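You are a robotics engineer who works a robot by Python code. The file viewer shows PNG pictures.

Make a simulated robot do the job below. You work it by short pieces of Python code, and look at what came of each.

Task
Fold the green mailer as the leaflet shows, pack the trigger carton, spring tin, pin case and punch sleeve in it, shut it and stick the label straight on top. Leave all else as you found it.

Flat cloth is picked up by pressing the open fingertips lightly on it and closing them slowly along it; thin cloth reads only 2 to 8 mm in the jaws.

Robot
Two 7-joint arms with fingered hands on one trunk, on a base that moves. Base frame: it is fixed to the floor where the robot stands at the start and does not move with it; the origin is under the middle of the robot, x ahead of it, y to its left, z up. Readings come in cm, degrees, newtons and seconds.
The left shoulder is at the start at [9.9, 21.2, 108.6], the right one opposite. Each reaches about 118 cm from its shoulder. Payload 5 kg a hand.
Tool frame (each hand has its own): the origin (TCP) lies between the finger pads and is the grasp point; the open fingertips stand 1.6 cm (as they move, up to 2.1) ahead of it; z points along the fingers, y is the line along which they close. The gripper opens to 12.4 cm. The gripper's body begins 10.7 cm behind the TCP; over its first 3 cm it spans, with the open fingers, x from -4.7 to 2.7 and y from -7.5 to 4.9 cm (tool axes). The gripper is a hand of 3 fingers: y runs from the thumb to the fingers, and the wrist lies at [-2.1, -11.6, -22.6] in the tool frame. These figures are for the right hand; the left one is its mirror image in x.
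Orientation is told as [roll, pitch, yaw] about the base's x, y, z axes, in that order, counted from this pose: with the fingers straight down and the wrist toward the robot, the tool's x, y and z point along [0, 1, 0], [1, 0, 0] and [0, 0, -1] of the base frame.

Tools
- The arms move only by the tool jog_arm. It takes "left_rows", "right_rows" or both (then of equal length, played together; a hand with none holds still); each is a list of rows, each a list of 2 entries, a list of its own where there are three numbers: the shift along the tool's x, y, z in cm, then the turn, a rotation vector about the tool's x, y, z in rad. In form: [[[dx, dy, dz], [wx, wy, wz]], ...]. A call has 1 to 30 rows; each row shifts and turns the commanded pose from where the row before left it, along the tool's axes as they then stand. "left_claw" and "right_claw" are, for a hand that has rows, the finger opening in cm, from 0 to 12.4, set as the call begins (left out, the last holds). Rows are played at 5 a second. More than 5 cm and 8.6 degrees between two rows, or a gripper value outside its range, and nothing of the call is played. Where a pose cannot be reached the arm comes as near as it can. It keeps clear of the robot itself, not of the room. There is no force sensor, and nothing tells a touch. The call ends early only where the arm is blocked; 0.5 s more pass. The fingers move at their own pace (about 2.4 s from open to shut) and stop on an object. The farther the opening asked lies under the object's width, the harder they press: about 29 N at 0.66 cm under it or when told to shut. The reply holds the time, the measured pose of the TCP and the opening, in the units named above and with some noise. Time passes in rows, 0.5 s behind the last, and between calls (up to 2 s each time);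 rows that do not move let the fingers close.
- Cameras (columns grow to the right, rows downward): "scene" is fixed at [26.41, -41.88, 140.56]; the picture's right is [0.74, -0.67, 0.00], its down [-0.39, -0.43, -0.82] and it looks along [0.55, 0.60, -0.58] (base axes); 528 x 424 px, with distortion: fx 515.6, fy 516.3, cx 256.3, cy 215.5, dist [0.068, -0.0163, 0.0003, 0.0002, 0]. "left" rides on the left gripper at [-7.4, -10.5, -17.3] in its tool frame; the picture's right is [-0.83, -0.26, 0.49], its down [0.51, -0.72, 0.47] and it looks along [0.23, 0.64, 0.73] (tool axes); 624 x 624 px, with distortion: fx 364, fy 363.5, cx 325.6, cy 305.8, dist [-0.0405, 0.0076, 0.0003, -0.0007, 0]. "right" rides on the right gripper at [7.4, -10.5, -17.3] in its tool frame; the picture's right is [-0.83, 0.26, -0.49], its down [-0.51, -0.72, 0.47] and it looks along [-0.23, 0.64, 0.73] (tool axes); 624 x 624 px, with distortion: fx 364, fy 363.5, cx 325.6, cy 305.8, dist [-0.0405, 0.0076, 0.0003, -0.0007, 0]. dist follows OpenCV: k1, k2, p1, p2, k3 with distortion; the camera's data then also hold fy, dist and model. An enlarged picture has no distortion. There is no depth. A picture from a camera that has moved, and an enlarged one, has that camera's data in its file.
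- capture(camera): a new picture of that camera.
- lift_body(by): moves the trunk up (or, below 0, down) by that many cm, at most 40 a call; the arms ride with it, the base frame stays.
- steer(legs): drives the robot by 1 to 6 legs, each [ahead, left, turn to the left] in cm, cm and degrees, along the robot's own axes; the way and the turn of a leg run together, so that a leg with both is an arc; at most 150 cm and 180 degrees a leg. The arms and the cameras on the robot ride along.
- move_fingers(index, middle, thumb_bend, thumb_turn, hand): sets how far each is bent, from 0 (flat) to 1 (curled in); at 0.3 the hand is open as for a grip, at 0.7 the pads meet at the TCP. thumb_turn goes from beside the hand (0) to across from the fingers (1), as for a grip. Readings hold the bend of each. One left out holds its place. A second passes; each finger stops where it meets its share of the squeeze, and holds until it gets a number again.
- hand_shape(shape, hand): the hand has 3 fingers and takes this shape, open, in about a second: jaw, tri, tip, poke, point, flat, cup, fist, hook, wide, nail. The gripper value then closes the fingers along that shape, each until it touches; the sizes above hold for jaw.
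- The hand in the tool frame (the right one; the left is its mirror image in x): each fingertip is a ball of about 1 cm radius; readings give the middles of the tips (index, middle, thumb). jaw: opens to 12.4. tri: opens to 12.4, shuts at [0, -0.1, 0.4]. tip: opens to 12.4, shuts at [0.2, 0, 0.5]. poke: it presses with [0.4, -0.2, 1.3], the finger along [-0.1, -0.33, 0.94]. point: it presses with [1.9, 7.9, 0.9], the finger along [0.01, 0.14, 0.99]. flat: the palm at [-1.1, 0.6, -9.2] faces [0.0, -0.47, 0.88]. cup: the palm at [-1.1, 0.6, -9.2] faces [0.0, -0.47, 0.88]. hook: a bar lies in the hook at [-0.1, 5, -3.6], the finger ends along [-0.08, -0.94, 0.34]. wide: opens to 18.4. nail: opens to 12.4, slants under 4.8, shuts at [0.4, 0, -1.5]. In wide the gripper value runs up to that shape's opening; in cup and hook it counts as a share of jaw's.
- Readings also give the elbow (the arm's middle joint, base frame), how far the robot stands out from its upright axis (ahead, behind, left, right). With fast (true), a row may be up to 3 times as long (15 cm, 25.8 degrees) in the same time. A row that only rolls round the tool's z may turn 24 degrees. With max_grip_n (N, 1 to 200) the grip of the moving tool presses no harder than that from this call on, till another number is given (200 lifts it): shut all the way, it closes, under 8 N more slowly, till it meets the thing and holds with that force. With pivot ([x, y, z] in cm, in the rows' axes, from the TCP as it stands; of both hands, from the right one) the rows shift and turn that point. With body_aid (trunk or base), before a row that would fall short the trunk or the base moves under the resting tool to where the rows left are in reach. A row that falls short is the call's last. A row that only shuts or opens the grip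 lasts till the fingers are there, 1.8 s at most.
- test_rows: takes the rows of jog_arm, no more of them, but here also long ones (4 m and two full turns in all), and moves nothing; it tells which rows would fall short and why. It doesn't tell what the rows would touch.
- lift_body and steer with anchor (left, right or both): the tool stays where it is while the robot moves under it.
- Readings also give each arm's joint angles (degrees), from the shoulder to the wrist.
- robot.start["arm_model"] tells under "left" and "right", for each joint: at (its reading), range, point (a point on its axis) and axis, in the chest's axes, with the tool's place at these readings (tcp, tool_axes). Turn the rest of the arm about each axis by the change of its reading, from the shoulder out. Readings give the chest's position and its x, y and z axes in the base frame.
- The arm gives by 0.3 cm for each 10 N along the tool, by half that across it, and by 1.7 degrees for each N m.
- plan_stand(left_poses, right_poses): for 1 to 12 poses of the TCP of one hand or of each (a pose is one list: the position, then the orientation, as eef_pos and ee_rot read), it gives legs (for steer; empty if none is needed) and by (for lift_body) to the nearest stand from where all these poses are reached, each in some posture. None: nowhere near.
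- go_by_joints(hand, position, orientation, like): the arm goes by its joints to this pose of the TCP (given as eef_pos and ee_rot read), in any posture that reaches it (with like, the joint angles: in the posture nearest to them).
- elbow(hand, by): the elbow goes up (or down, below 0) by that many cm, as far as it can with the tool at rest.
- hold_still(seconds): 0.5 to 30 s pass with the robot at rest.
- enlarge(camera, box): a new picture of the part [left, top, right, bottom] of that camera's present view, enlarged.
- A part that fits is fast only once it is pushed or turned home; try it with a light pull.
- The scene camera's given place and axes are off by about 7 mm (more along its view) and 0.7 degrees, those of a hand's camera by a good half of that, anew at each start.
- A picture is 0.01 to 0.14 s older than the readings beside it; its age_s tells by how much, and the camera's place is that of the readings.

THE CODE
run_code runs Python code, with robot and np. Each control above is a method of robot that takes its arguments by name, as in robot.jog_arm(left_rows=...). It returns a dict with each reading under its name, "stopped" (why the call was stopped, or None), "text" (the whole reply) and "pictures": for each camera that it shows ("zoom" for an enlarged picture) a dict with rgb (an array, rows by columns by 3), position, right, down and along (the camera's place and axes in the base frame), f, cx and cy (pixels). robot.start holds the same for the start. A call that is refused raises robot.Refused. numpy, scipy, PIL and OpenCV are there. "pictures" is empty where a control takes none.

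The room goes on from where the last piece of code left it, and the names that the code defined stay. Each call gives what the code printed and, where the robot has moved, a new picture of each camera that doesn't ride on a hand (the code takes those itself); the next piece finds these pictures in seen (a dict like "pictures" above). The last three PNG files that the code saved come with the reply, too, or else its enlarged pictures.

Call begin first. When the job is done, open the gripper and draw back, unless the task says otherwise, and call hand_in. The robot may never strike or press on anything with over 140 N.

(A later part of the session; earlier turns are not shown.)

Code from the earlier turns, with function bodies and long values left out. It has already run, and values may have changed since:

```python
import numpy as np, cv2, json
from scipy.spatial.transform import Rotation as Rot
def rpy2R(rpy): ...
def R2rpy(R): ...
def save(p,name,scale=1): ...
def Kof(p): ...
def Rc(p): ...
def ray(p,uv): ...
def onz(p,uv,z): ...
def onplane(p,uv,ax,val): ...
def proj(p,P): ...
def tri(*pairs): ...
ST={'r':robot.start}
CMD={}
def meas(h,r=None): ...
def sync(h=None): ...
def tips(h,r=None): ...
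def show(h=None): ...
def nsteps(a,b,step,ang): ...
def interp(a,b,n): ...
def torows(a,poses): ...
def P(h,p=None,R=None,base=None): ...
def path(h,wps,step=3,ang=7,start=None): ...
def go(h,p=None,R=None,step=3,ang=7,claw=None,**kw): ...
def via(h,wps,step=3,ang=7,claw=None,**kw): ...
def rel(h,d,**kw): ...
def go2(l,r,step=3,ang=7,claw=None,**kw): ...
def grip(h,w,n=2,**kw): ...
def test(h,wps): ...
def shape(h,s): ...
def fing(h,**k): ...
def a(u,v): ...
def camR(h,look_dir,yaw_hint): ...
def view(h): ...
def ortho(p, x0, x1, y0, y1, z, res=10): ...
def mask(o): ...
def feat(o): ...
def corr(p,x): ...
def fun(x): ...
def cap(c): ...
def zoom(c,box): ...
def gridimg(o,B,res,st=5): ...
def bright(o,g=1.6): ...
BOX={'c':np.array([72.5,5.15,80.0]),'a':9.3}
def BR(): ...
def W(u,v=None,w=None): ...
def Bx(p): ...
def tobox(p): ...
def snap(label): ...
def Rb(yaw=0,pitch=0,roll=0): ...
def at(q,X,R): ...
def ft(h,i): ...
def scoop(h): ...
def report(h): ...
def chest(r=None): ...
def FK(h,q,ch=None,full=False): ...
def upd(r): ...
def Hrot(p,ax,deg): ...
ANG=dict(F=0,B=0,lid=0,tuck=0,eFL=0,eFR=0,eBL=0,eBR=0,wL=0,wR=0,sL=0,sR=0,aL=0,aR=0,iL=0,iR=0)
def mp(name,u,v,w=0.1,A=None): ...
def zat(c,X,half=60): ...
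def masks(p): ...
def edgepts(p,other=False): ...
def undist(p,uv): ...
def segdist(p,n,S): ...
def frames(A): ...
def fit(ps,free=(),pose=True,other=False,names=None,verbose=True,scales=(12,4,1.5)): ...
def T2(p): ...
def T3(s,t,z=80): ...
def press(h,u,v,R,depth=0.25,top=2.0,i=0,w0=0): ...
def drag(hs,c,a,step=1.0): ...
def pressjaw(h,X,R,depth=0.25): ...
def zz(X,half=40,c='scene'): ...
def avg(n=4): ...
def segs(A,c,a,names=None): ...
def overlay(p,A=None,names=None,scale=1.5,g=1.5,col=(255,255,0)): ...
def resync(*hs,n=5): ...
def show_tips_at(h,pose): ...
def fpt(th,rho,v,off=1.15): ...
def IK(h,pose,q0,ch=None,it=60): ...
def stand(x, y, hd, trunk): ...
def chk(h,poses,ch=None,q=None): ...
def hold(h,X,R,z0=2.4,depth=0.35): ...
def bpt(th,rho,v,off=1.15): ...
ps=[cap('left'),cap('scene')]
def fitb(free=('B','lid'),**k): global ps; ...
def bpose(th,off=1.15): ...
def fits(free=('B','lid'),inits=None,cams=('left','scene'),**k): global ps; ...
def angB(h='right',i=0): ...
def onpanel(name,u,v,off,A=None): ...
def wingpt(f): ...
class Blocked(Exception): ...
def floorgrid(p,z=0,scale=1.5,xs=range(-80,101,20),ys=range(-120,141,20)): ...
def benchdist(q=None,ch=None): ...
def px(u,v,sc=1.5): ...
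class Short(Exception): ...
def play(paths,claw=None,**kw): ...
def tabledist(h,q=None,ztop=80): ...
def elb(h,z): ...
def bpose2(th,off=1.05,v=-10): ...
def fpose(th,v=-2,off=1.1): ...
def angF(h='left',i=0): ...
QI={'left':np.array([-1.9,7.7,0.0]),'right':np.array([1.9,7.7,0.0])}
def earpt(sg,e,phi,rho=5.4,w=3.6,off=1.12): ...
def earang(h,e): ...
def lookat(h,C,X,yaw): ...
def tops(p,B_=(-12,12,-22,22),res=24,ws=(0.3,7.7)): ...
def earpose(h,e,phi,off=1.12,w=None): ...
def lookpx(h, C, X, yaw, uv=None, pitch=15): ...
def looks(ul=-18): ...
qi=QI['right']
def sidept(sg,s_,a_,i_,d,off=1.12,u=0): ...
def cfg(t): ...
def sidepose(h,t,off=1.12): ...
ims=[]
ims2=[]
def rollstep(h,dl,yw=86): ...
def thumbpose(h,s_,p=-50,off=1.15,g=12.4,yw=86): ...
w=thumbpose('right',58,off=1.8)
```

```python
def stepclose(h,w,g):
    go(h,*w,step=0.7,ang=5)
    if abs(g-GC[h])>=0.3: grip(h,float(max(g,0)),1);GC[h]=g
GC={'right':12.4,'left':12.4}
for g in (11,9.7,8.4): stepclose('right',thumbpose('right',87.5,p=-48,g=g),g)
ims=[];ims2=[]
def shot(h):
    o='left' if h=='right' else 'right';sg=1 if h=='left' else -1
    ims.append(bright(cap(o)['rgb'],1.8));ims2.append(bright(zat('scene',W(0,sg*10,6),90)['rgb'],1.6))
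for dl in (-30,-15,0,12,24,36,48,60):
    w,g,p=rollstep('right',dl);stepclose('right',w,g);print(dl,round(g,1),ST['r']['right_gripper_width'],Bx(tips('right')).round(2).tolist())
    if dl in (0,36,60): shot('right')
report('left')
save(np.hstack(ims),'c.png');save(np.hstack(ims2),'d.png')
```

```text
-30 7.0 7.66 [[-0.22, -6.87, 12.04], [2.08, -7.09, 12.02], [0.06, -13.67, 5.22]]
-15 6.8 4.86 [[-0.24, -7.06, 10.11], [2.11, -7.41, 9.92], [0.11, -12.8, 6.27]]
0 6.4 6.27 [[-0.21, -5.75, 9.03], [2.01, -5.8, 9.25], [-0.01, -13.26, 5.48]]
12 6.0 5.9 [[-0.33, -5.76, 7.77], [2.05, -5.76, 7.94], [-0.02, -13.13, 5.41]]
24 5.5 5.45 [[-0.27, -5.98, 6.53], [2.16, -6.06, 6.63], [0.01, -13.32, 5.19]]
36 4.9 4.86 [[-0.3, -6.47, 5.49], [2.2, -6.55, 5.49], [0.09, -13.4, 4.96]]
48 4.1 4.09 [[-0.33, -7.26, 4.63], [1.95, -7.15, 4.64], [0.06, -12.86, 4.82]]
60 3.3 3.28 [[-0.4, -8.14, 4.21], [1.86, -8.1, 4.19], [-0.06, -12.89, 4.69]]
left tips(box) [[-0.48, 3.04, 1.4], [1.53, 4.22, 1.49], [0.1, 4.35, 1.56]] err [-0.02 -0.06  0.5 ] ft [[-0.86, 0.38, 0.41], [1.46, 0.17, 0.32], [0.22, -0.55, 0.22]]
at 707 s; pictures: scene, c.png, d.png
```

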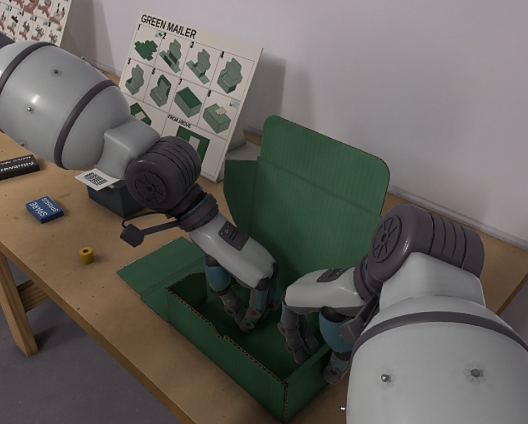

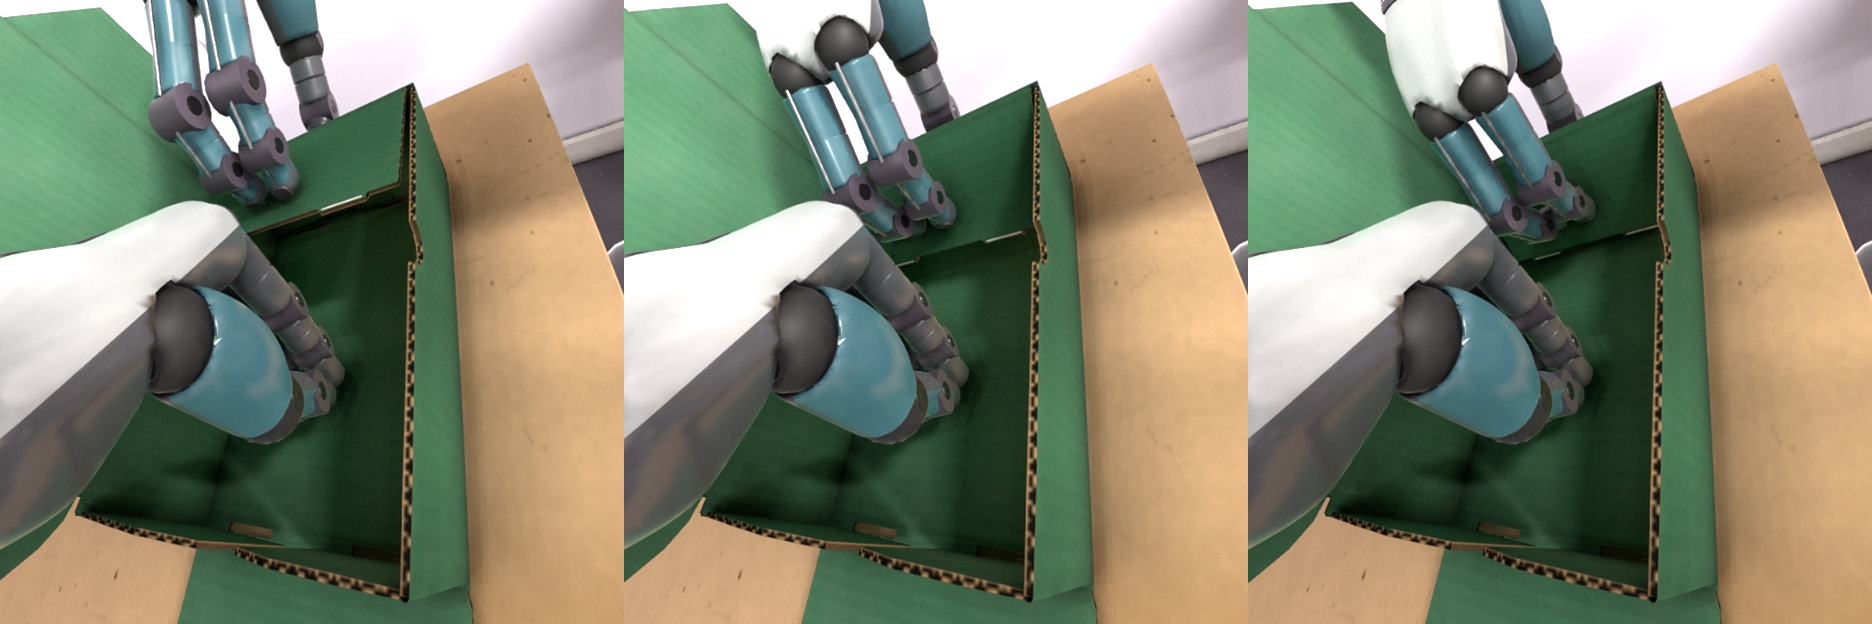

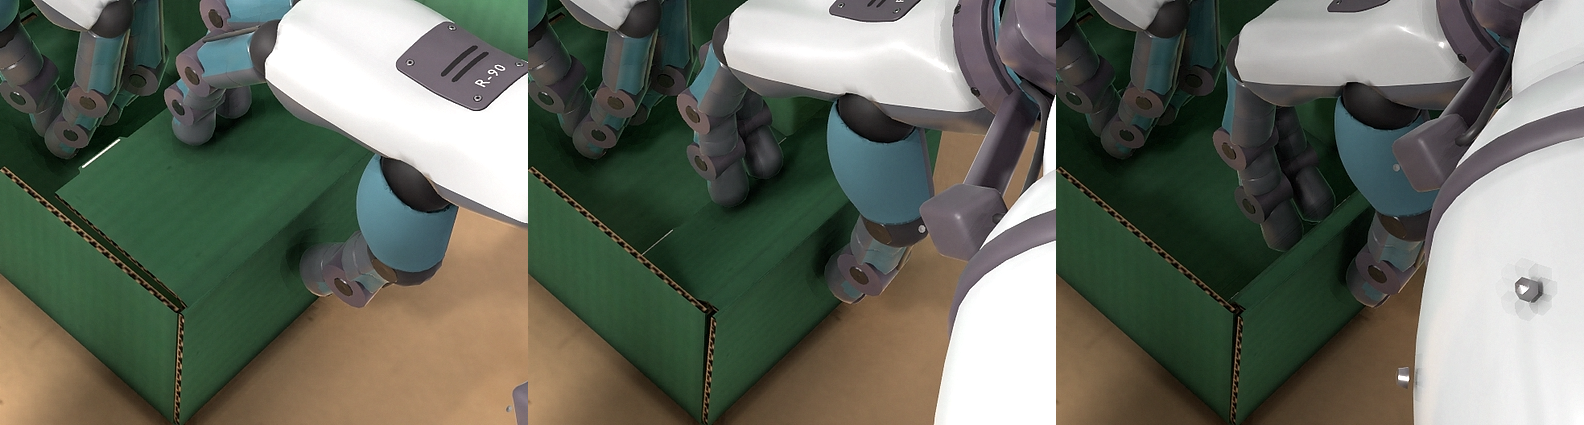

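```python
ANG.update(sR=89.5,aR=80,iR=72)
fits(('B','lid','F'),cams=('left','scene'),other=True)
ims=[];ims2=[]
for dl in (70,79,90):
    w,g,p=rollstep('right',dl);go('right',*w,step=0.7,ang=5);grip('right',float(g),4);GC['right']=g;print(dl,round(g,1),ST['r']['right_gripper_width'],Bx(tips('right')).round(2).tolist())
    ims.append(bright(zat('left',W(-2,-10.5,2),80)['rgb'],2.2))
save(np.hstack(ims),'c.png');report('left')
```

```text
fits c [63.61 -2.99 80.  ] a 1.81 {'B': 84.2, 'lid': -1.5, 'F': 89.8} score 4.06
70 2.5 2.69 [[-0.62, -9.33, 3.89], [1.69, -9.21, 3.86], [-0.03, -13.36, 4.39]]
79 1.7 2.14 [[-0.74, -9.79, 3.79], [1.64, -9.6, 3.82], [-0.26, -13.22, 4.33]]
90 0.8 1.57 [[-0.84, -10.87, 3.76], [1.7, -10.71, 3.66], [-0.03, -13.2, 4.2]]
left tips(box) [[-0.65, 2.5, 1.4], [1.36, 3.69, 1.49], [-0.07, 3.81, 1.56]] err [-0.03 -0.08  0.5 ] ft [[-0.86, 0.38, 0.41], [1.46, 0.17, 0.32], [0.22, -0.55, 0.22]]
at 713 s; pictures: scene, c.png
```

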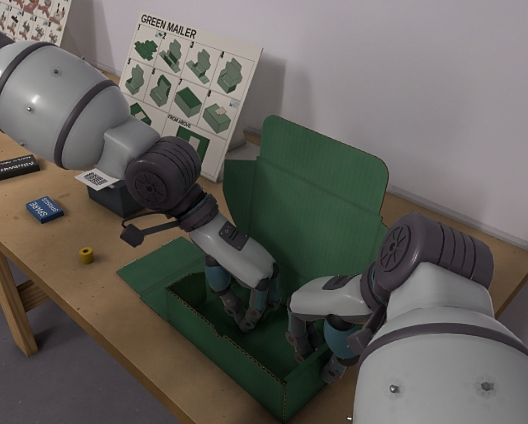

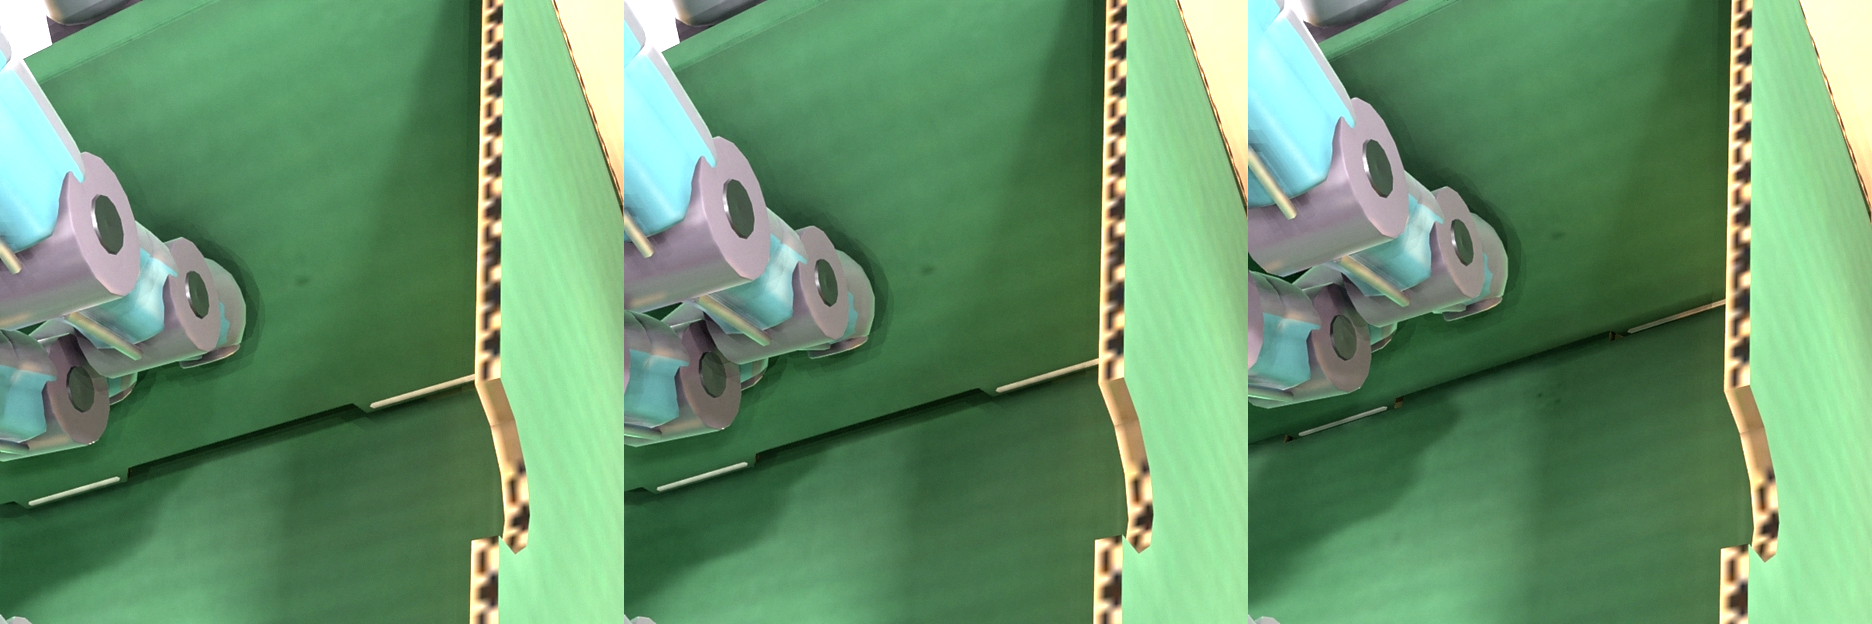

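```python
grip('right',0.3,4);print(ST['r']['right_gripper_width'],Bx(tips('right')).round(2).tolist())
grip('right',4,4);GC['right']=4
ims=[bright(zat('left',W(-2,-10.5,2),80)['rgb'],2.2)]
rel('right',[0,0,9]);go('right',W(-4,-24,18),Rb(60,-10))
upd(robot.hold_still(seconds=2))
ims.append(bright(zat('left',W(-2,-10.5,2),80)['rgb'],2.2))
ANG.update(sR=90,aR=90,iR=90)
fits(('B','lid','F'),cams=('left','right','scene'),other=True)
save(np.hstack(ims),'c.png');save(np.hstack([overlay(ps[0],scale=1.2),overlay(ps[1],scale=1.2)]),'d.png')
```

```text
1.48 [[-0.74, -10.81, 3.81], [1.64, -10.6, 3.79], [-0.03, -13.17, 4.22]]
fits c [63.6  -2.91 80.  ] a 1.84 {'B': 83.0, 'lid': 0.5, 'F': 89.5} score 5.62
at 721 s; pictures: scene, c.png, d.png
```

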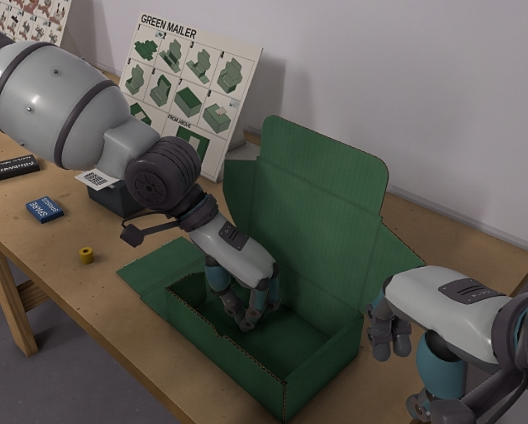

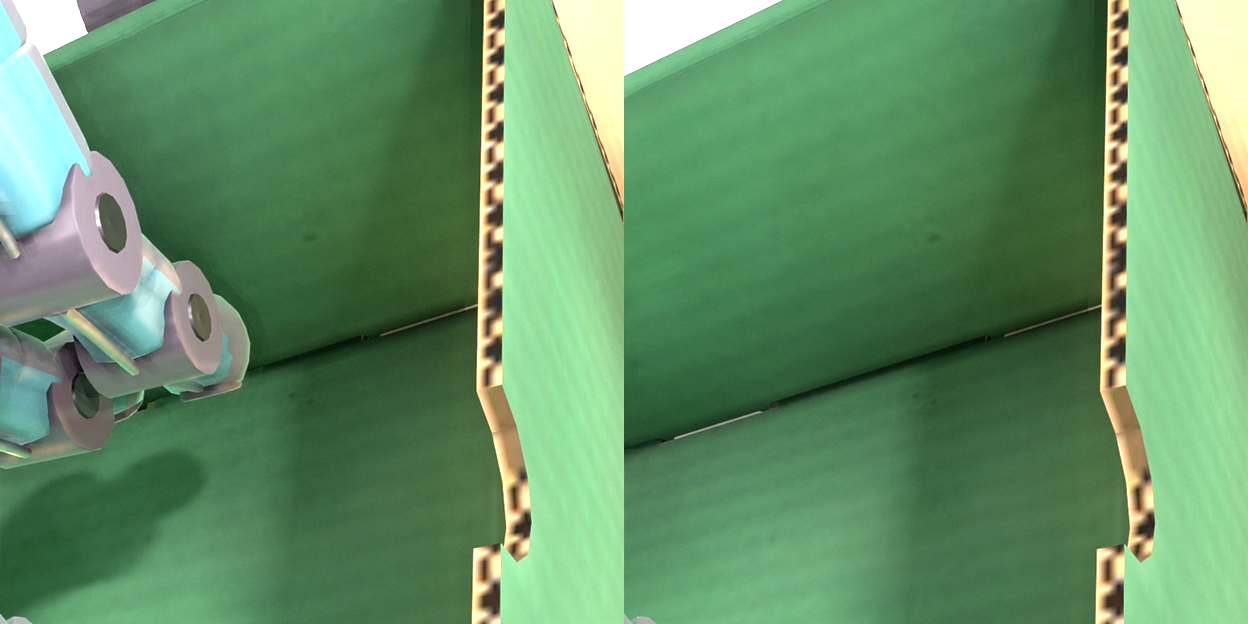

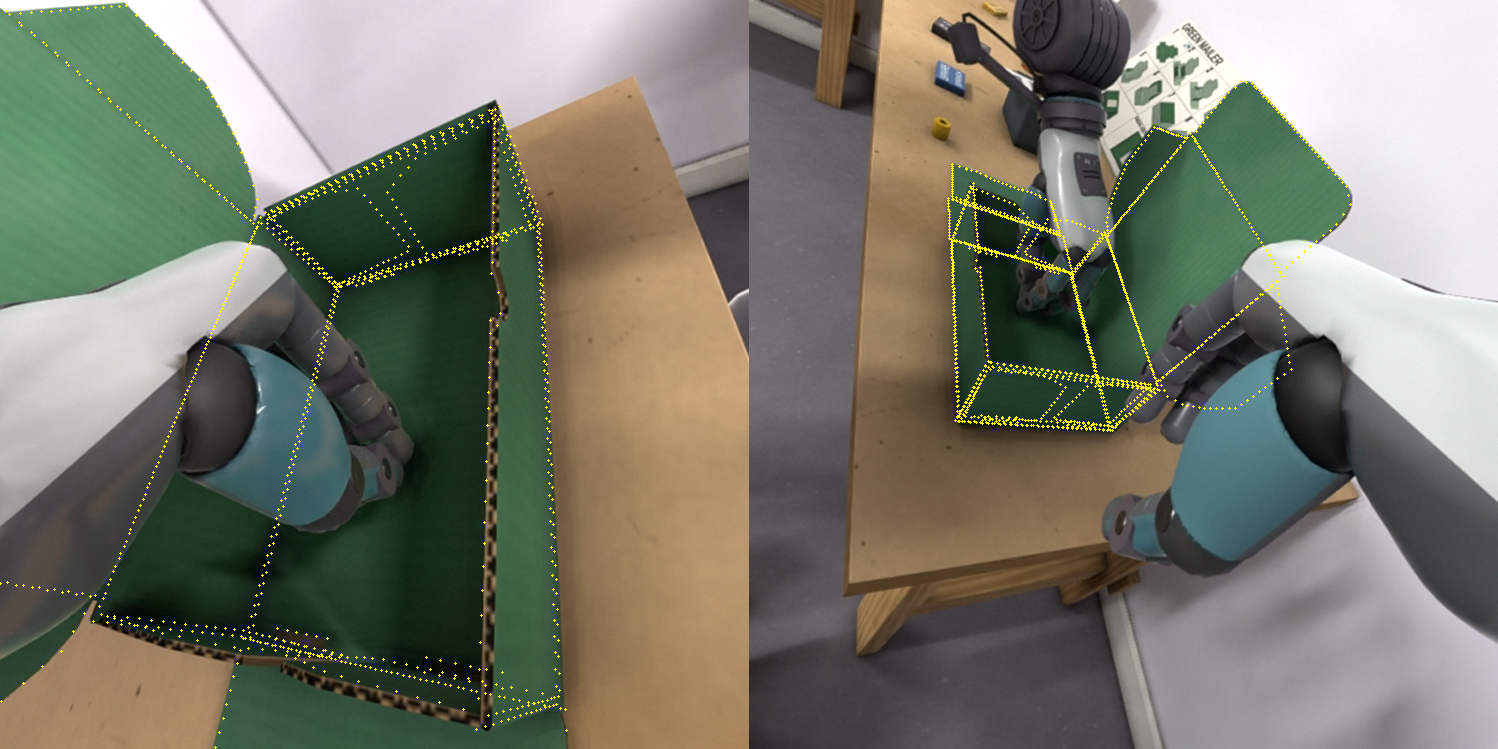

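```python
rel('left',[0,0,13]);go('left',W(0,22,16),Rb(-35,-10));shape('left','poke')
RG=Rb(80,-3)
via('right',[(W(0,-11.7,13),RG),(W(0,-11.7,6),RG)],step=2);grip('right',0,4,max_grip_n=12);report('right')
ql=ft('left',0);RL=Rb(-28,-15)
via('left',[at(ql,W(9.3,24.5,8),RL),at(ql,W(9.3,24.5,1.8),RL)],step=2);go('left',*at(ql,W(9.3,24.5,0.95),RL));report('left')
go('left',*at(ql,W(8.2,24.5,0.95),RL),step=0.5)
def swing(hs,piv,da,shift=(0,0,0),n=None):
    n=n or int(max(abs(da)/1.5,np.linalg.norm(shift)/1.0))+1;paths={h:[] for h in hs};shift=np.array(shift,float)
    for k in range(1,n+1):
        Rz=Rot.from_euler('z',da*k/n,degrees=True).as_matrix()
        for h in hs: paths[h].append((piv+shift*k/n+Rz@(CMD[h][0]-piv),Rz@CMD[h][1]))
    play(paths);BOX['c']=piv+shift+Rz@(BOX['c']-piv);BOX['c'][2]=80;BOX['a']+=da
piv=W(0,-11.7,0)
swing(['left','right'],piv,16);fits(('B','lid'),cams=('left','right','scene'),other=True);show()
swing(['left','right'],piv,15.5);fits(('B','lid','F'),cams=('left','right','scene'),other=True);show()
print([T2(W(u,v,0)) for u,v in [(0,28.2),(0,26.6),(-3,26.6),(-7.75,12)]])
save(np.hstack([overlay(ps[0],scale=1.2),overlay(ps[1],scale=1.2)]),'d.png')
```

```text
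right tips(box) [[-0.73, -10.46, 5.4], [1.68, -10.58, 5.44], [-0.23, -13.11, 5.45]] err [-0.03 -0.24 -0.19] ft [[0.94, 1.31, 0.48], [-1.46, 1.61, 0.45], [-0.02, -1.21, 0.3]]
left tips(box) [[9.41, 24.51, 1.16], [8.29, 27.07, 6.88], [7.45, 24.88, 6.19]] err [0.13 0.04 0.25] ft [[-0.38, 0.18, 0.45], [1.36, -0.44, -5.64], [-0.97, -0.35, -4.9]]
fits c [62.08 -2.81 80.  ] a 9.88 {'B': 83.5, 'lid': 0.2} score 5.86
left t 738.3 pos [60.5  22.73 81.55] rpy [0.1, -15.3, -10.1] w 0.0 err [ 0.05 -0.03  0.25] [ 0.  -0.3  0.1] 
   J [77.4, 57.8, -86.7, 115.1, 10.1, -45.8, 73.1] elb [17.57, 60.88, 113.5] bend [0.71, 0.93, 1.0, 1.0]
right t 738.3 pos [ 63.94 -14.67  86.01] rpy [-0.1, -3.1, 97.8] w 0.98 err [-0.03 -0.07  0.01] [ 0.1 -0.1 -0. ] 
   J [62.1, 41.6, -40.3, 90.0, 90.3, -80.8, -63.2] elb [30.04, -49.64, 102.83] bend [0.69, 0.68, 0.68, 1.0]
fits c [59.46 -3.63 80.  ] a 22.59 {'B': 85.4, 'lid': -2.6, 'F': 88.8} score 5.68
left t 741.0 pos [50.65 20.57 81.54] rpy [0.3, -15.3, 5.0] w 0.0 err [0.06 0.11 0.24] [ 0.3 -0.3 -0.3] 
   J [68.7, 57.2, -85.4, 129.0, -1.8, -71.8, 87.8] elb [15.45, 60.44, 109.52] bend [0.7, 0.93, 1.0, 1.0]
right t 741.0 pos [ 63.91 -14.71  86.  ] rpy [-0.2, -3.1, 113.3] w 0.69 err [-0.06 -0.11  0.  ] [ 0.2 -0.1 -0.1] 
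   J [66.0, 38.8, -42.7, 84.4, 93.6, -90.2, -76.9] elb [32.28, -47.48, 103.75] bend [0.68, 0.67, 0.69, 1.0]
[array([50.14, 18.78]), array([50.64, 17.27]), array([47.79, 16.32]), array([47.89,  0.97])]
at 741 s; pictures: scene, d.png
```

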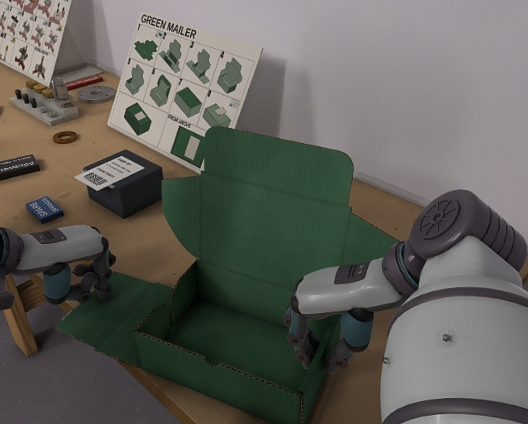

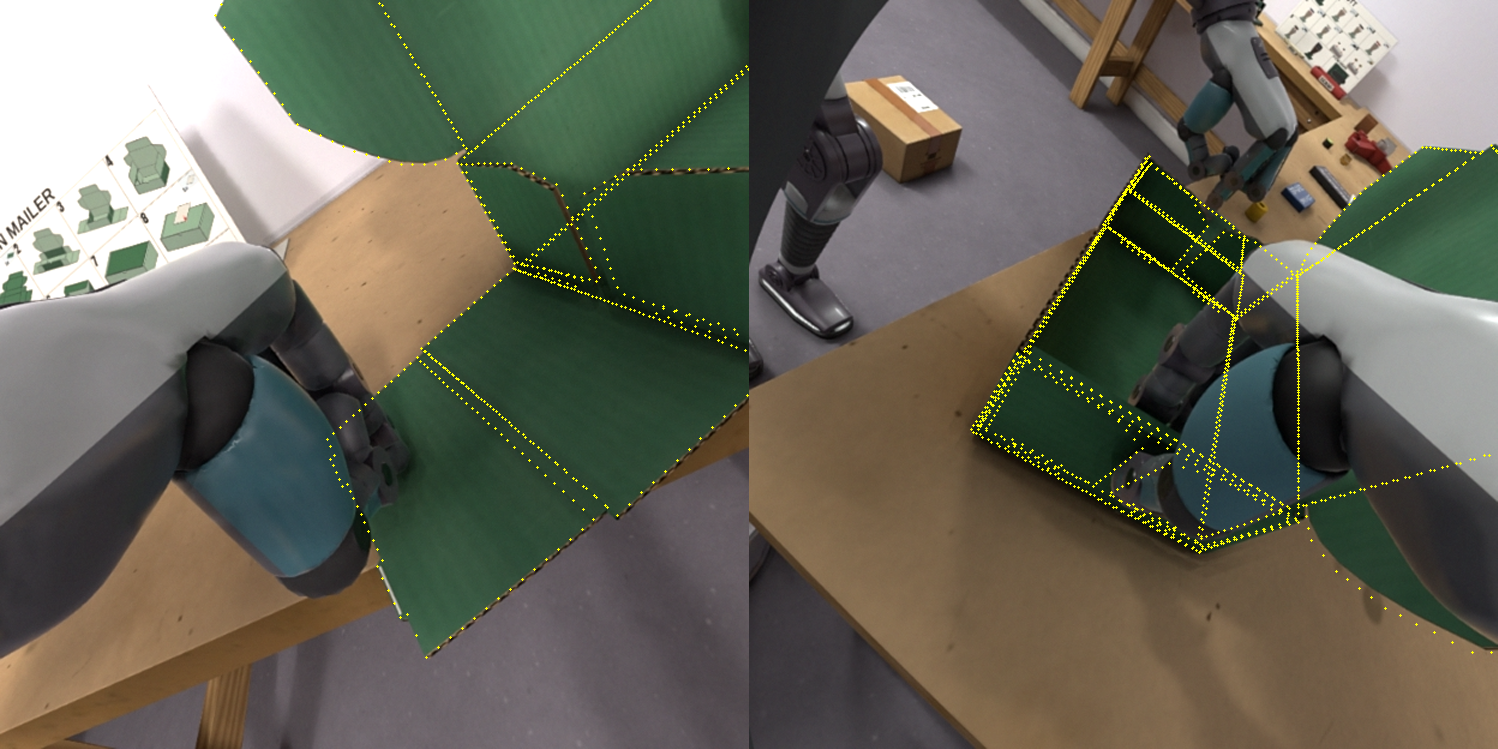

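```python
grip('right',4,3,max_grip_n=200)
go2((CMD['left'][0]+[0,0,9],None),(CMD['right'][0]+[0,0,8],Rb(70,-3)))
shape('left','point');go('right',W(-0.5,-4,14),Rb(62,-2));grip('right',0,3)
fits(('B','lid','F','wR','wL'),cams=('left','right','scene'),other=True)
hold('right',W(-0.5,-4,0),Rb(62,-2),z0=2.3,depth=0.55);show()
fits(('B','lid'),cams=('left','right','scene'),other=True)
def sidepose(h,t,off=1.12):
    sg=1 if h=='left' else -1;c=cfg(t)
    return at(QI[h],sidept(sg,*c,np.interp(t,[0,0.3,0.6],[6.0,6.0,5.3]),off,u=np.interp(t,[0,0.16,0.45],[-5.4,-5.4,0])),Rb(-sg*np.interp(t,[0,0.5],[68,78]),np.interp(t,[0,0.5,1,2],[-45,-42,-35,-12])))
qi=QI['left'];R0p=sidepose('left',0)[1]
ws=[at(qi,W(-4,30,10),Rb(-55,-28)),at(qi,W(-7,31.5,4),Rb(-66,-38)),at(qi,W(-7,31.5,-2.4),R0p),at(qi,W(-5.4,26.6,-2.4),R0p)]
q=ST['r']['left_joint angles']
for w in ws+[sidepose('left',t) for t in (0,.2,.4,.6,1,2)]:
    q,e=IK('left',w,q);pts=FK('left',q,None,True)[2];print(q.round(0),round(e,1),'tip',T2(w[0]+w[1]@qi),'wrist',T2(pts[5]),pts[5][2].round(0),'td',round(tabledist('left',q),1))
save(overlay(ps[1]),'d.png')
```

```text
fits c [59.29 -3.53 80.  ] a 22.28 {'B': 83.6, 'lid': -0.5, 'F': 89.6, 'wR': 1.0, 'wL': -0.7} score 5.09
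right hold at 1.1 e 0.68
right tips(box) [[-0.91, -3.47, 1.39], [0.95, -4.74, 1.51], [-0.77, -4.71, 1.51]] err [ 0.06 -0.17  0.68] ft [[0.69, 0.42, 0.4], [-1.55, 0.18, 0.28], [-0.02, -0.6, 0.25]]
left t 753.7 pos [50.33 20.53 90.43] rpy [0.3, -15.2, 5.0] w 11.92 err [-0.26  0.07  0.13] [ 0.3 -0.2 -0.3] 
   J [74.4, 59.5, -81.3, 136.0, 8.2, -77.1, 83.4] elb [15.8, 61.62, 113.09] bend [0.29, 1.0, 0.99, 0.86]
right t 753.7 pos [60.4  -7.59 81.78] rpy [-0.2, -2.3, 84.2] w 0.0 err [ 0.06 -0.17  0.68] [ 0.3 -0.2 -0.1] 
   J [56.8, 40.3, -43.9, 99.0, 77.9, -68.3, -43.4] elb [27.59, -48.72, 99.71] bend [0.71, 0.72, 0.72, 1.0]
fits c [59.29 -3.71 80.  ] a 22.29 {'B': 82.9, 'lid': 0.4} score 6.14
[ 59.  86. -83. 133. -48. -17. 110.] 0.0 tip [45.74 19.23] wrist [26.09 39.03] 101.0 td 30.0
[  74.   81. -109.  118. -118.  -29.  170.] 0.0 tip [42.42 19.72] wrist [25.91 43.99] 90.0 td 23.8
[  80.   70. -126.  105. -118.  -48.  170.] 0.0 tip [42.42 19.72] wrist [26.44 44.94] 80.0 td 21.1
[  80.   66. -123.  105. -113.  -45.  167.] 0.0 tip [45.47 15.56] wrist [29.5  40.79] 80.0 td 18.1
[  81.   67. -123.  107. -113.  -44.  167.] 0.0 tip [45.47 15.56] wrist [29.5  40.79] 81.0 td 18.1
[ 105.   65. -145.  112. -110.  -44.  169.] 0.0 tip [46.36 15.24] wrist [32.22 41.47] 88.0 td 17.1
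[ 112.   64. -145.  114. -107.  -38.  169.] 2.2 tip [50.66 14.07] wrist [36.73 39.48] 92.0 td 16.5
[ 117.   61. -145.  116. -103.  -33.  169.] 2.2 tip [52.7  10.81] wrist [39.69 36.52] 96.0 td 18.2
[ 119.   54. -139.  117.  -91.  -23.  166.] 0.0 tip [55.5   2.24] wrist [44.58 29.13] 101.0 td 21.7
[ 127.   41. -143.  116.  -18.  -10.  107.] 0.0 tip [56.53 -0.91] wrist [48.21 21.49] 106.0 td 25.7
at 754 s; pictures: scene, d.png
```

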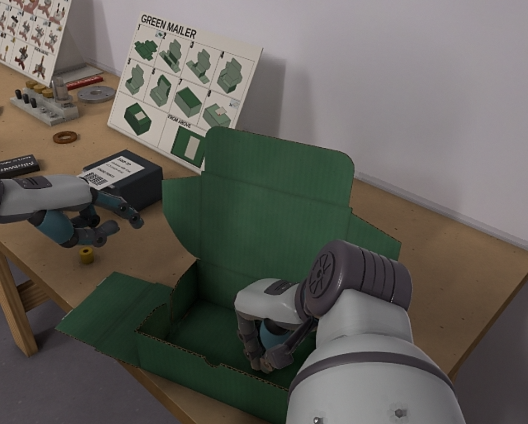

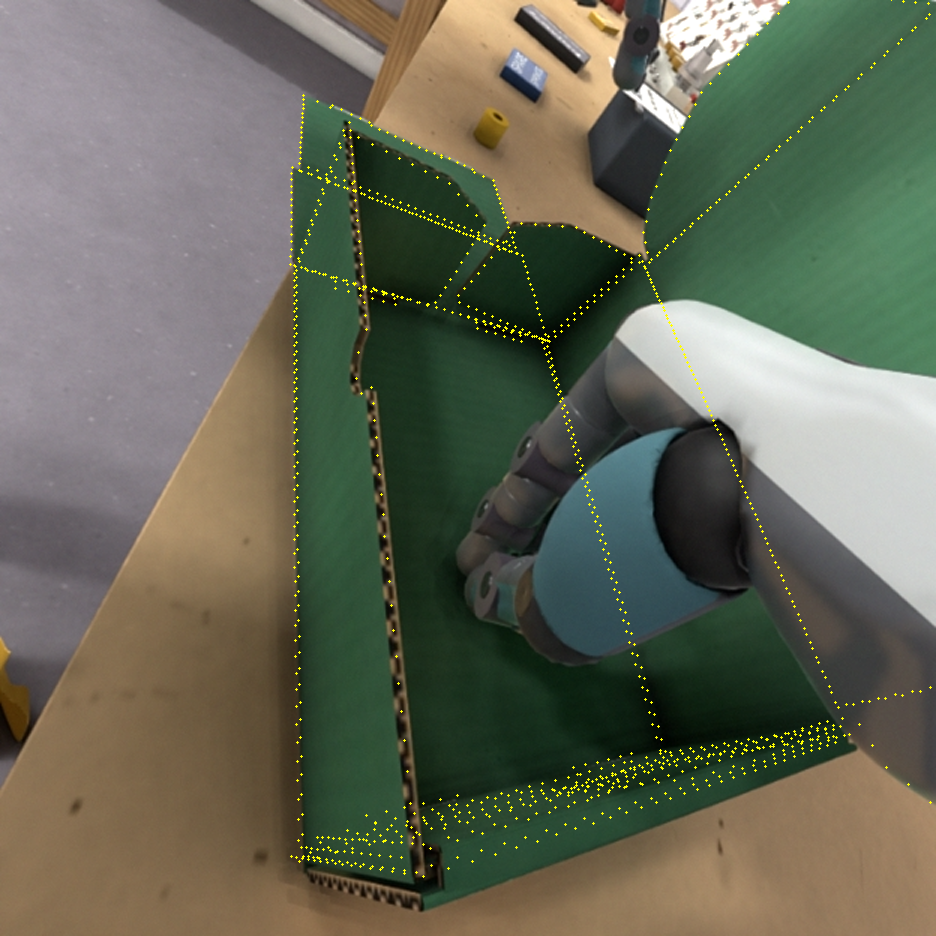

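```python
go('left',*ws[0],step=2);elb('left',92)
def testp(h,poses):
    t=robot.test_rows(**{h+'_rows':torows(CMD[h],poses)})['text'];print(t.split('\n')[0])
full=ws[1:]+[sidepose('left',t) for t in np.arange(0,2.01,0.1)]
testp('left',full)
q=ST['r']['left_joint angles']
for k,w in enumerate(full):
    q,e=IK('left',w,q);pts=FK('left',q,None,True)[2]
    if k<4 or k%4==0: print(q.round(0),round(e,1),'elb',pts[3].round(0),'td',round(tabledist('left',q),1))
```

```text
NOTE: ['left hand out of reach, approached as far as the arm can: row 1']
left elbow [-11.45, 64.92, 114.76] [-8.7, 71.8, -6.9, 132.5, 22.3, -11.3, 30.9]
every row is in reach
[ -0.  72. -25. 118.  17.  17.  28.] 0.0 elb [-10.  65. 114.] td 23.8
[  8.  64. -35. 105.  11.  30.  28.] 0.0 elb [ -9.  62. 107.] td 21.1
[ 15.  60. -39. 105.   8.  25.  30.] 0.0 elb [ -7.  60. 104.] td 18.1
[ 14.  61. -38. 107.   9.  24.  31.] 0.0 elb [ -7.  61. 105.] td 18.1
[ 16.  65. -39. 110.   8.  23.  33.] 0.0 elb [ -6.  62. 107.] td 17.7
[ 46.  69. -59. 111.  -5.  21.  58.] 0.0 elb [  3.  64. 112.] td 15.8
[ 73.  66. -83. 117. -17.   7.  78.] 0.0 elb [ 12.  64. 116.] td 21.1
[ 101.   59. -112.  117.  -15.   -3.   86.] 0.0 elb [ 21.  62. 123.] td 23.8
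[ 117.   50. -130.  117.   -8.   -8.   88.] 0.0 elb [ 27.  58. 130.] td 25.2
at 760 s; pictures: scene
```

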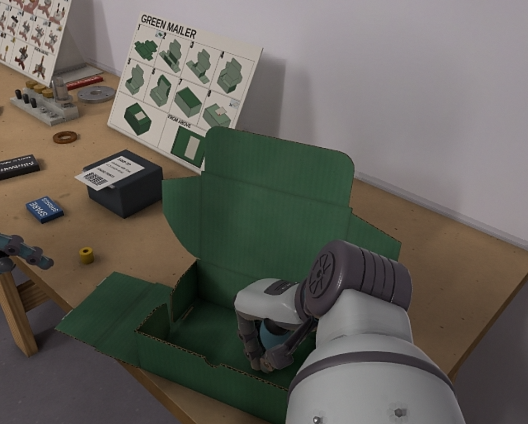

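```python
show('left');sync('left');resync('left');
via('left',ws[1:],step=2);show('left');report('left')
a0=overlay(cap('scene'),scale=1.5)
via('left',[sidepose('left',t) for t in np.arange(0,0.51,0.04)],step=1.0);report('left');report('right')
ANG.update(dict(zip(('sL','aL','iL'),cfg(0.48))));a1=overlay(cap('right'),scale=1.2)
fits(('sL',),cams=('right','scene'),other=True)
save(a1,'c.png');save(np.hstack([a0,overlay(ps[1],scale=1.5)]),'d.png');show('left')
```

```text
left t 759.8 pos [39.61 27.76 86.45] rpy [0.0, -28.1, -32.9] w 11.92 err [ 0.09 -0.04  0.06] [-0.1 -0.1 -0.2] 
   J [-8.7, 71.8, -6.9, 132.5, 22.3, -11.3, 30.9] elb [-11.45, 64.92, 114.76] bend [0.29, 1.0, 0.99, 0.86]
left resync [-0.07  0.04 -0.08] [ 0. -0. -0.] sd [0.07 0.07 0.05]
left t 766.1 pos [41.95 24.09 72.19] rpy [0.4, -44.8, -45.8] w 11.92 err [0.19 0.02 0.03] [ 0.3 -0.1  0.2] 
   J [14.2, 59.7, -38.0, 105.0, 7.0, 24.2, 30.8] elb [-6.82, 60.4, 103.69] bend [0.29, 1.0, 0.99, 0.86]
left tips(box) [[-5.21, 26.54, -2.42], [-6.28, 37.9, -3.37], [-7.48, 31.17, -3.02]] err [0.19 0.02 0.03] ft [[-1.88, 7.67, 0.01], [1.41, -0.76, -7.0], [-2.24, 3.6, -3.19]]
left tips(box) [[0.02, 22.11, 10.2], [0.9, 33.6, 9.73], [-1.43, 27.16, 9.79]] err [0.02 0.03 0.01] ft [[-1.91, 7.77, 0.01], [1.41, -0.76, -7.0], [-2.24, 3.6, -3.19]]
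right tips(box) [[-0.84, -3.29, 1.39], [1.02, -4.56, 1.51], [-0.54, -4.5, 1.53]] err [ 0.06 -0.16  0.68] ft [[0.69, 0.42, 0.4], [-1.55, 0.18, 0.28], [-0.15, -0.5, 0.23]]
fits c [59.35 -4.12 80.  ] a 22.95 {'sL': 44.5} score 4.50
left t 771.6 pos [49.21 22.61 85.02] rpy [0.2, -41.9, -55.5] w 11.92 err [0.02 0.03 0.01] [ 0.3  0.  -0.1] 
   J [44.7, 69.0, -57.7, 110.5, -5.0, 21.3, 57.7] elb [2.91, 64.3, 111.88] bend [0.28, 1.0, 0.99, 0.86]
at 772 s; pictures: scene, c.png, d.png
```

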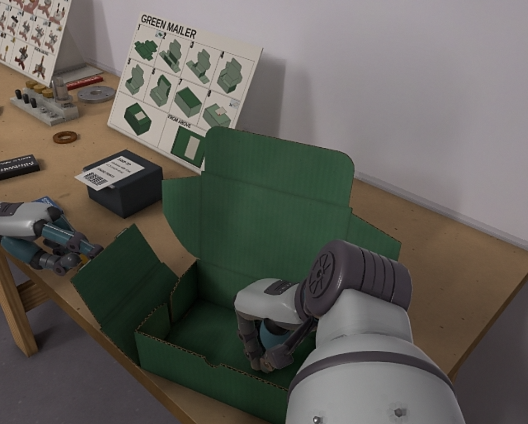

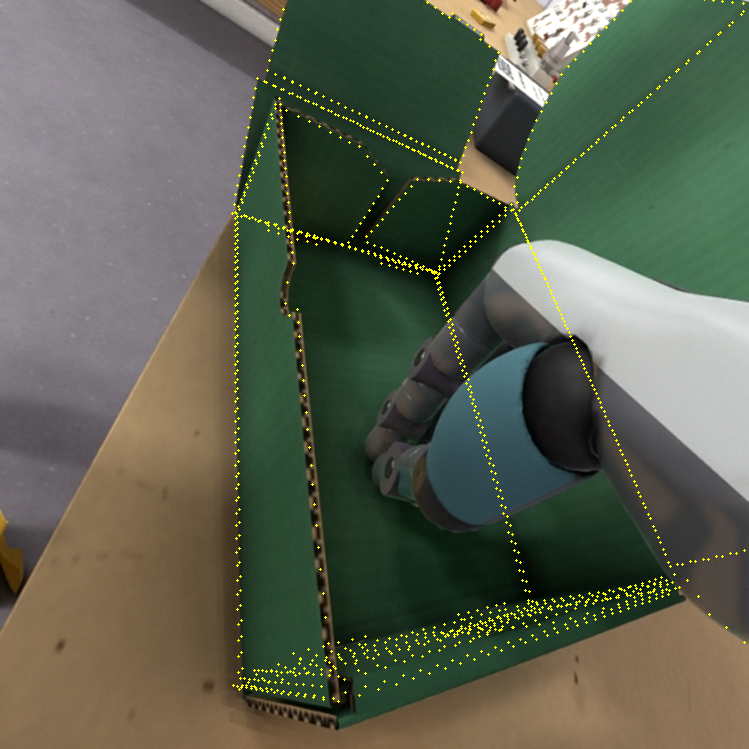

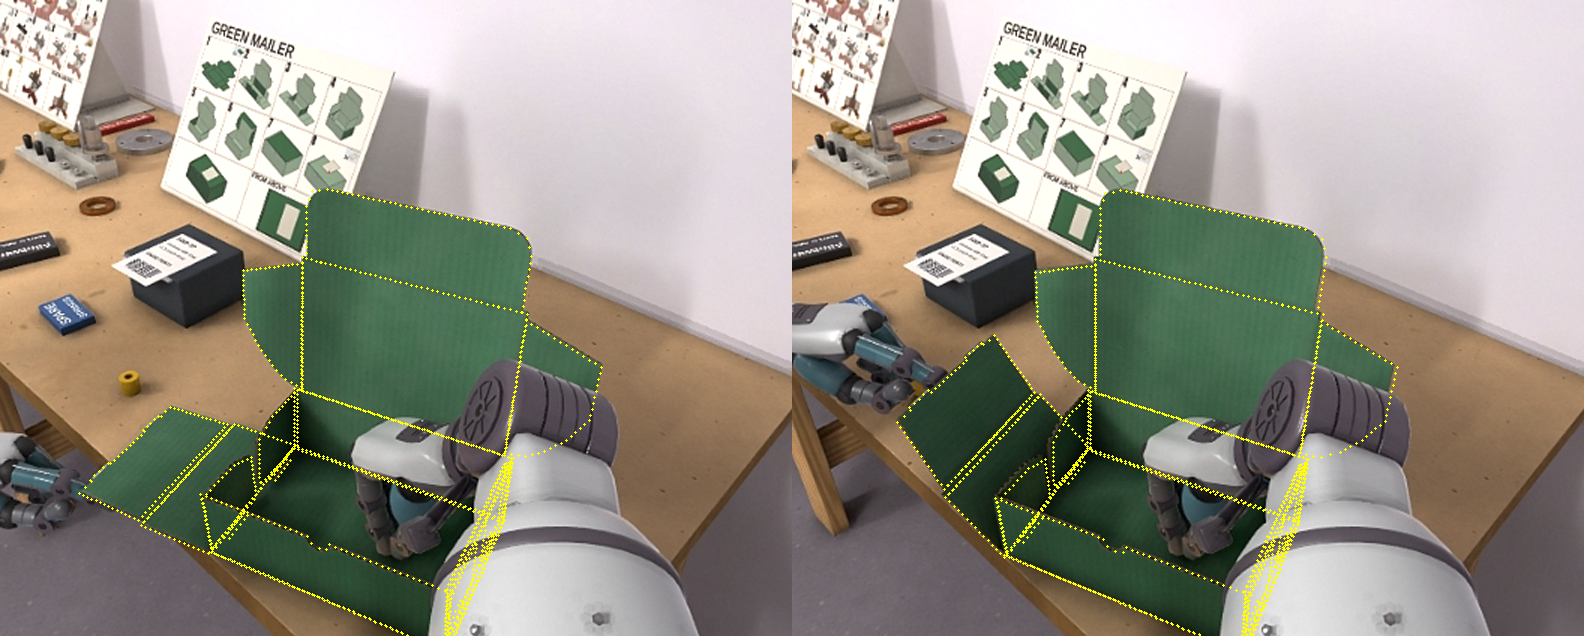

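```python
BOX.update(c=np.array([59.3,-3.7,80.]),a=22.3)
ims=[]
for t0,t1 in ((0.52,1.0),(1.05,1.6),(1.65,2.0)):
    via('left',[sidepose('left',t) for t in np.linspace(t0,t1,12)],step=0.9);report('left')
    ANG.update(dict(zip(('sL','aL','iL'),cfg(t1))));ims.append(overlay(cap('right'),names=['sL','aL','iL','F','base'],scale=1))
report('right');show('left')
save(np.hstack(ims),'c.png');save(overlay(zat('scene',W(0,10,6),110),names=['sL','aL','iL','F','base'],scale=1.6),'d.png')
```

```text
left tips(box) [[0.11, 10.97, 14.35], [0.99, 22.39, 15.11], [-1.37, 15.99, 14.53]] err [-0.02  0.14  0.2 ] ft [[-1.85, 7.76, -0.03], [1.41, -0.76, -7.0], [-2.24, 3.6, -3.19]]
left tips(box) [[0.11, 7.34, 11.16], [1.09, 18.41, 14.55], [-1.32, 12.31, 12.59]] err [-0.02  0.15  0.18] ft [[-1.9, 7.88, 0.03], [1.41, -0.76, -7.0], [-2.24, 3.6, -3.19]]
left tips(box) [[0.09, 7.47, 7.93], [1.26, 17.68, 13.02], [-1.23, 11.96, 10.21]] err [ 0.08 -0.03  0.32] ft [[-1.9, 7.68, 0.03], [1.41, -0.76, -7.0], [-2.24, 3.6, -3.19]]
right tips(box) [[-0.87, -3.29, 1.39], [0.99, -4.57, 1.51], [-0.51, -4.54, 1.57]] err [ 0.05 -0.16  0.68] ft [[0.69, 0.42, 0.4], [-1.55, 0.18, 0.28], [-0.21, -0.5, 0.19]]
left t 782.5 pos [53.86 10.51 86.34] rpy [0.1, -12.2, -55.5] w 11.92 err [ 0.08 -0.03  0.32] [-0.1 -0.2  0.2] 
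   J [123.6, 43.7, -138.4, 116.2, 1.2, -9.3, 85.7] elb [30.53, 54.7, 134.3] bend [0.28, 1.0, 0.99, 0.86]
at 783 s; pictures: scene, c.png, d.png
```

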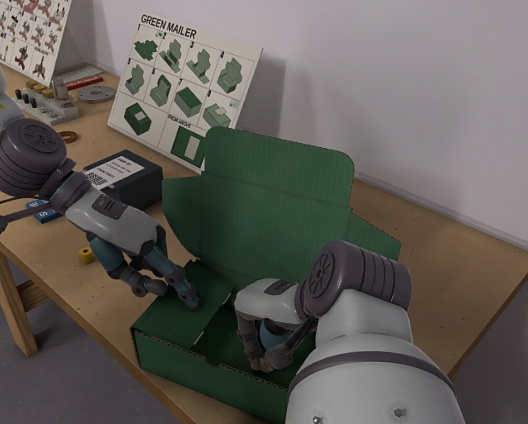

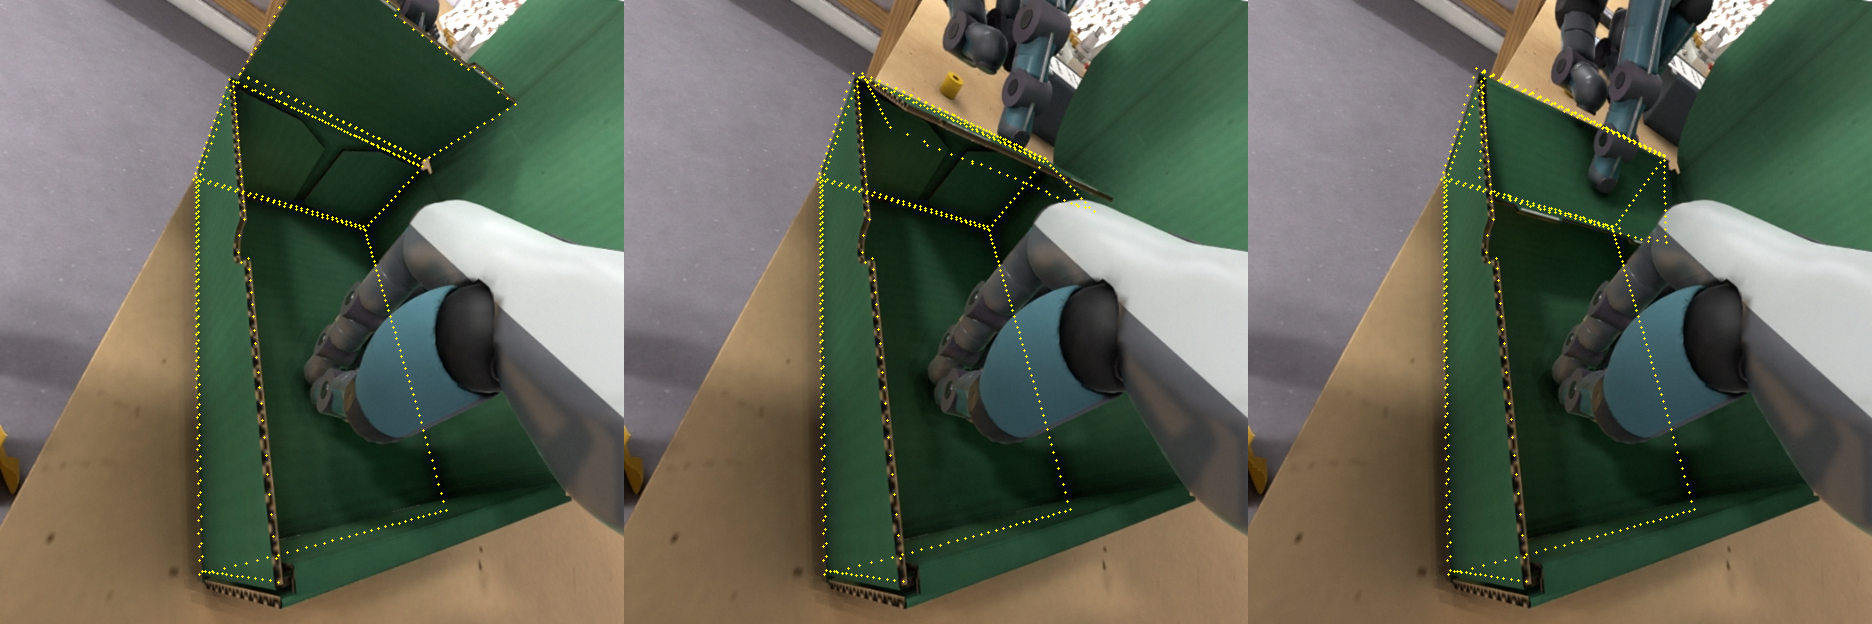

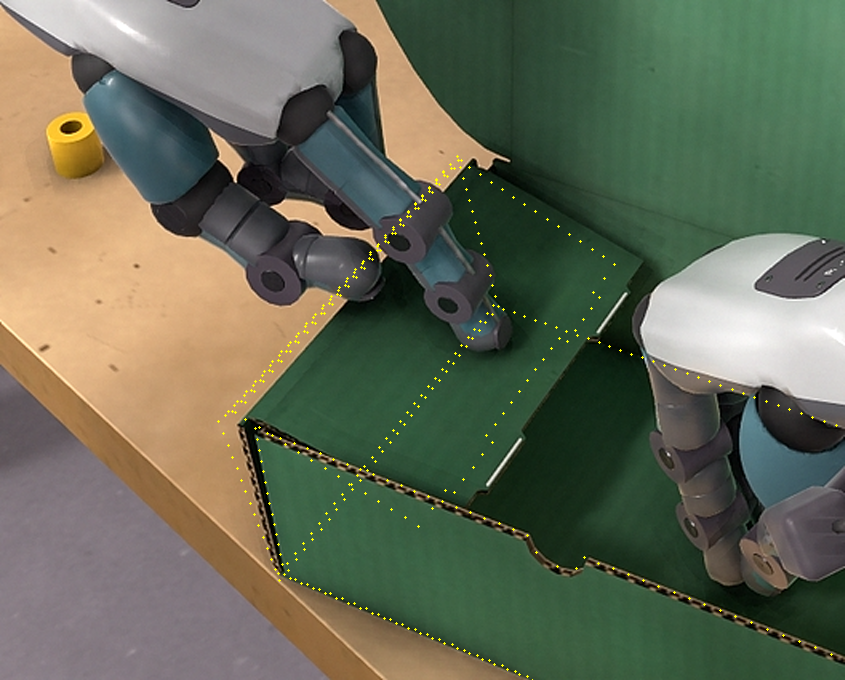

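```python
via('left',[at(qi,W(0,7.3,11),Rb(-78,-14)),at(qi,W(0,9,15),Rb(-78,-20)),at(qi,W(0,14,19.5),Rb(-78,-25)),at(qi,W(0,20,22),Rb(-78,-25))],step=1.5)
shape('left','jaw');grip('left',12.4,4);GC['left']=12.4
ANG.update(sL=62,aL=35,iL=28)
fits(('sL','aL'),cams=('left','right','scene'),other=True);resync('left',n=4)
w=thumbpose('left',58,off=1.8)
full=[(w[0]-w[1][:,2]*6,w[1]),w,thumbpose('left',88)]+[rollstep('left',dl)[0] for dl in (-30,0,30,60,90)]
testp('left',full)
q=ST['r']['left_joint angles']
for k,w_ in enumerate(full):
    q,e=IK('left',w_,q);pts=FK('left',q,None,True)[2]
    print(q.round(0),round(e,1),'wrist',T2(pts[5]),pts[5][2].round(0),'td',round(tabledist('left',q),1))
save(overlay(ps[0]),'c.png')
```

```text
fits c [59.44 -4.06 80.  ] a 23.27 {'sL': 66.2, 'aL': 33.6} score 6.96
left resync [0.04 0.05 0.06] [-0.   0.2  0.2] sd [0.08 0.04 0.02]
every row is in reach
[ 71.  63. -80. 113.  14.  21.  45.] 0.0 wrist [45.81 30.87] 99.0 td 19.2
[ 69.  56. -80. 108.  14.  19.  42.] 0.0 wrist [47.61 26.65] 95.0 td 15.2
[ 71.  53. -80. 108.  14.  16.  43.] 0.0 wrist [48.64 23.67] 97.0 td 17.0
[ 75.  55. -86. 109.  13.  14.  46.] 0.0 wrist [48.29 24.48] 97.0 td 16.8
[ 104.   49. -115.  111.   10.    0.   62.] 0.0 wrist [50.03 20.4 ] 103.0 td 22.7
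[ 126.   32. -140.  111.   20.   -5.   72.] 0.0 wrist [52.29 15.08] 107.0 td 26.9
[ 128.   26. -141.  108.   78.  -13.   20.] 0.0 wrist [53.86 11.38] 108.0 td 28.2
[ 127.   28. -141.  109.   75.  -13.   21.] 0.0 wrist [53.28 12.8 ] 107.0 td 27.4
at 790 s; pictures: scene, c.png
```

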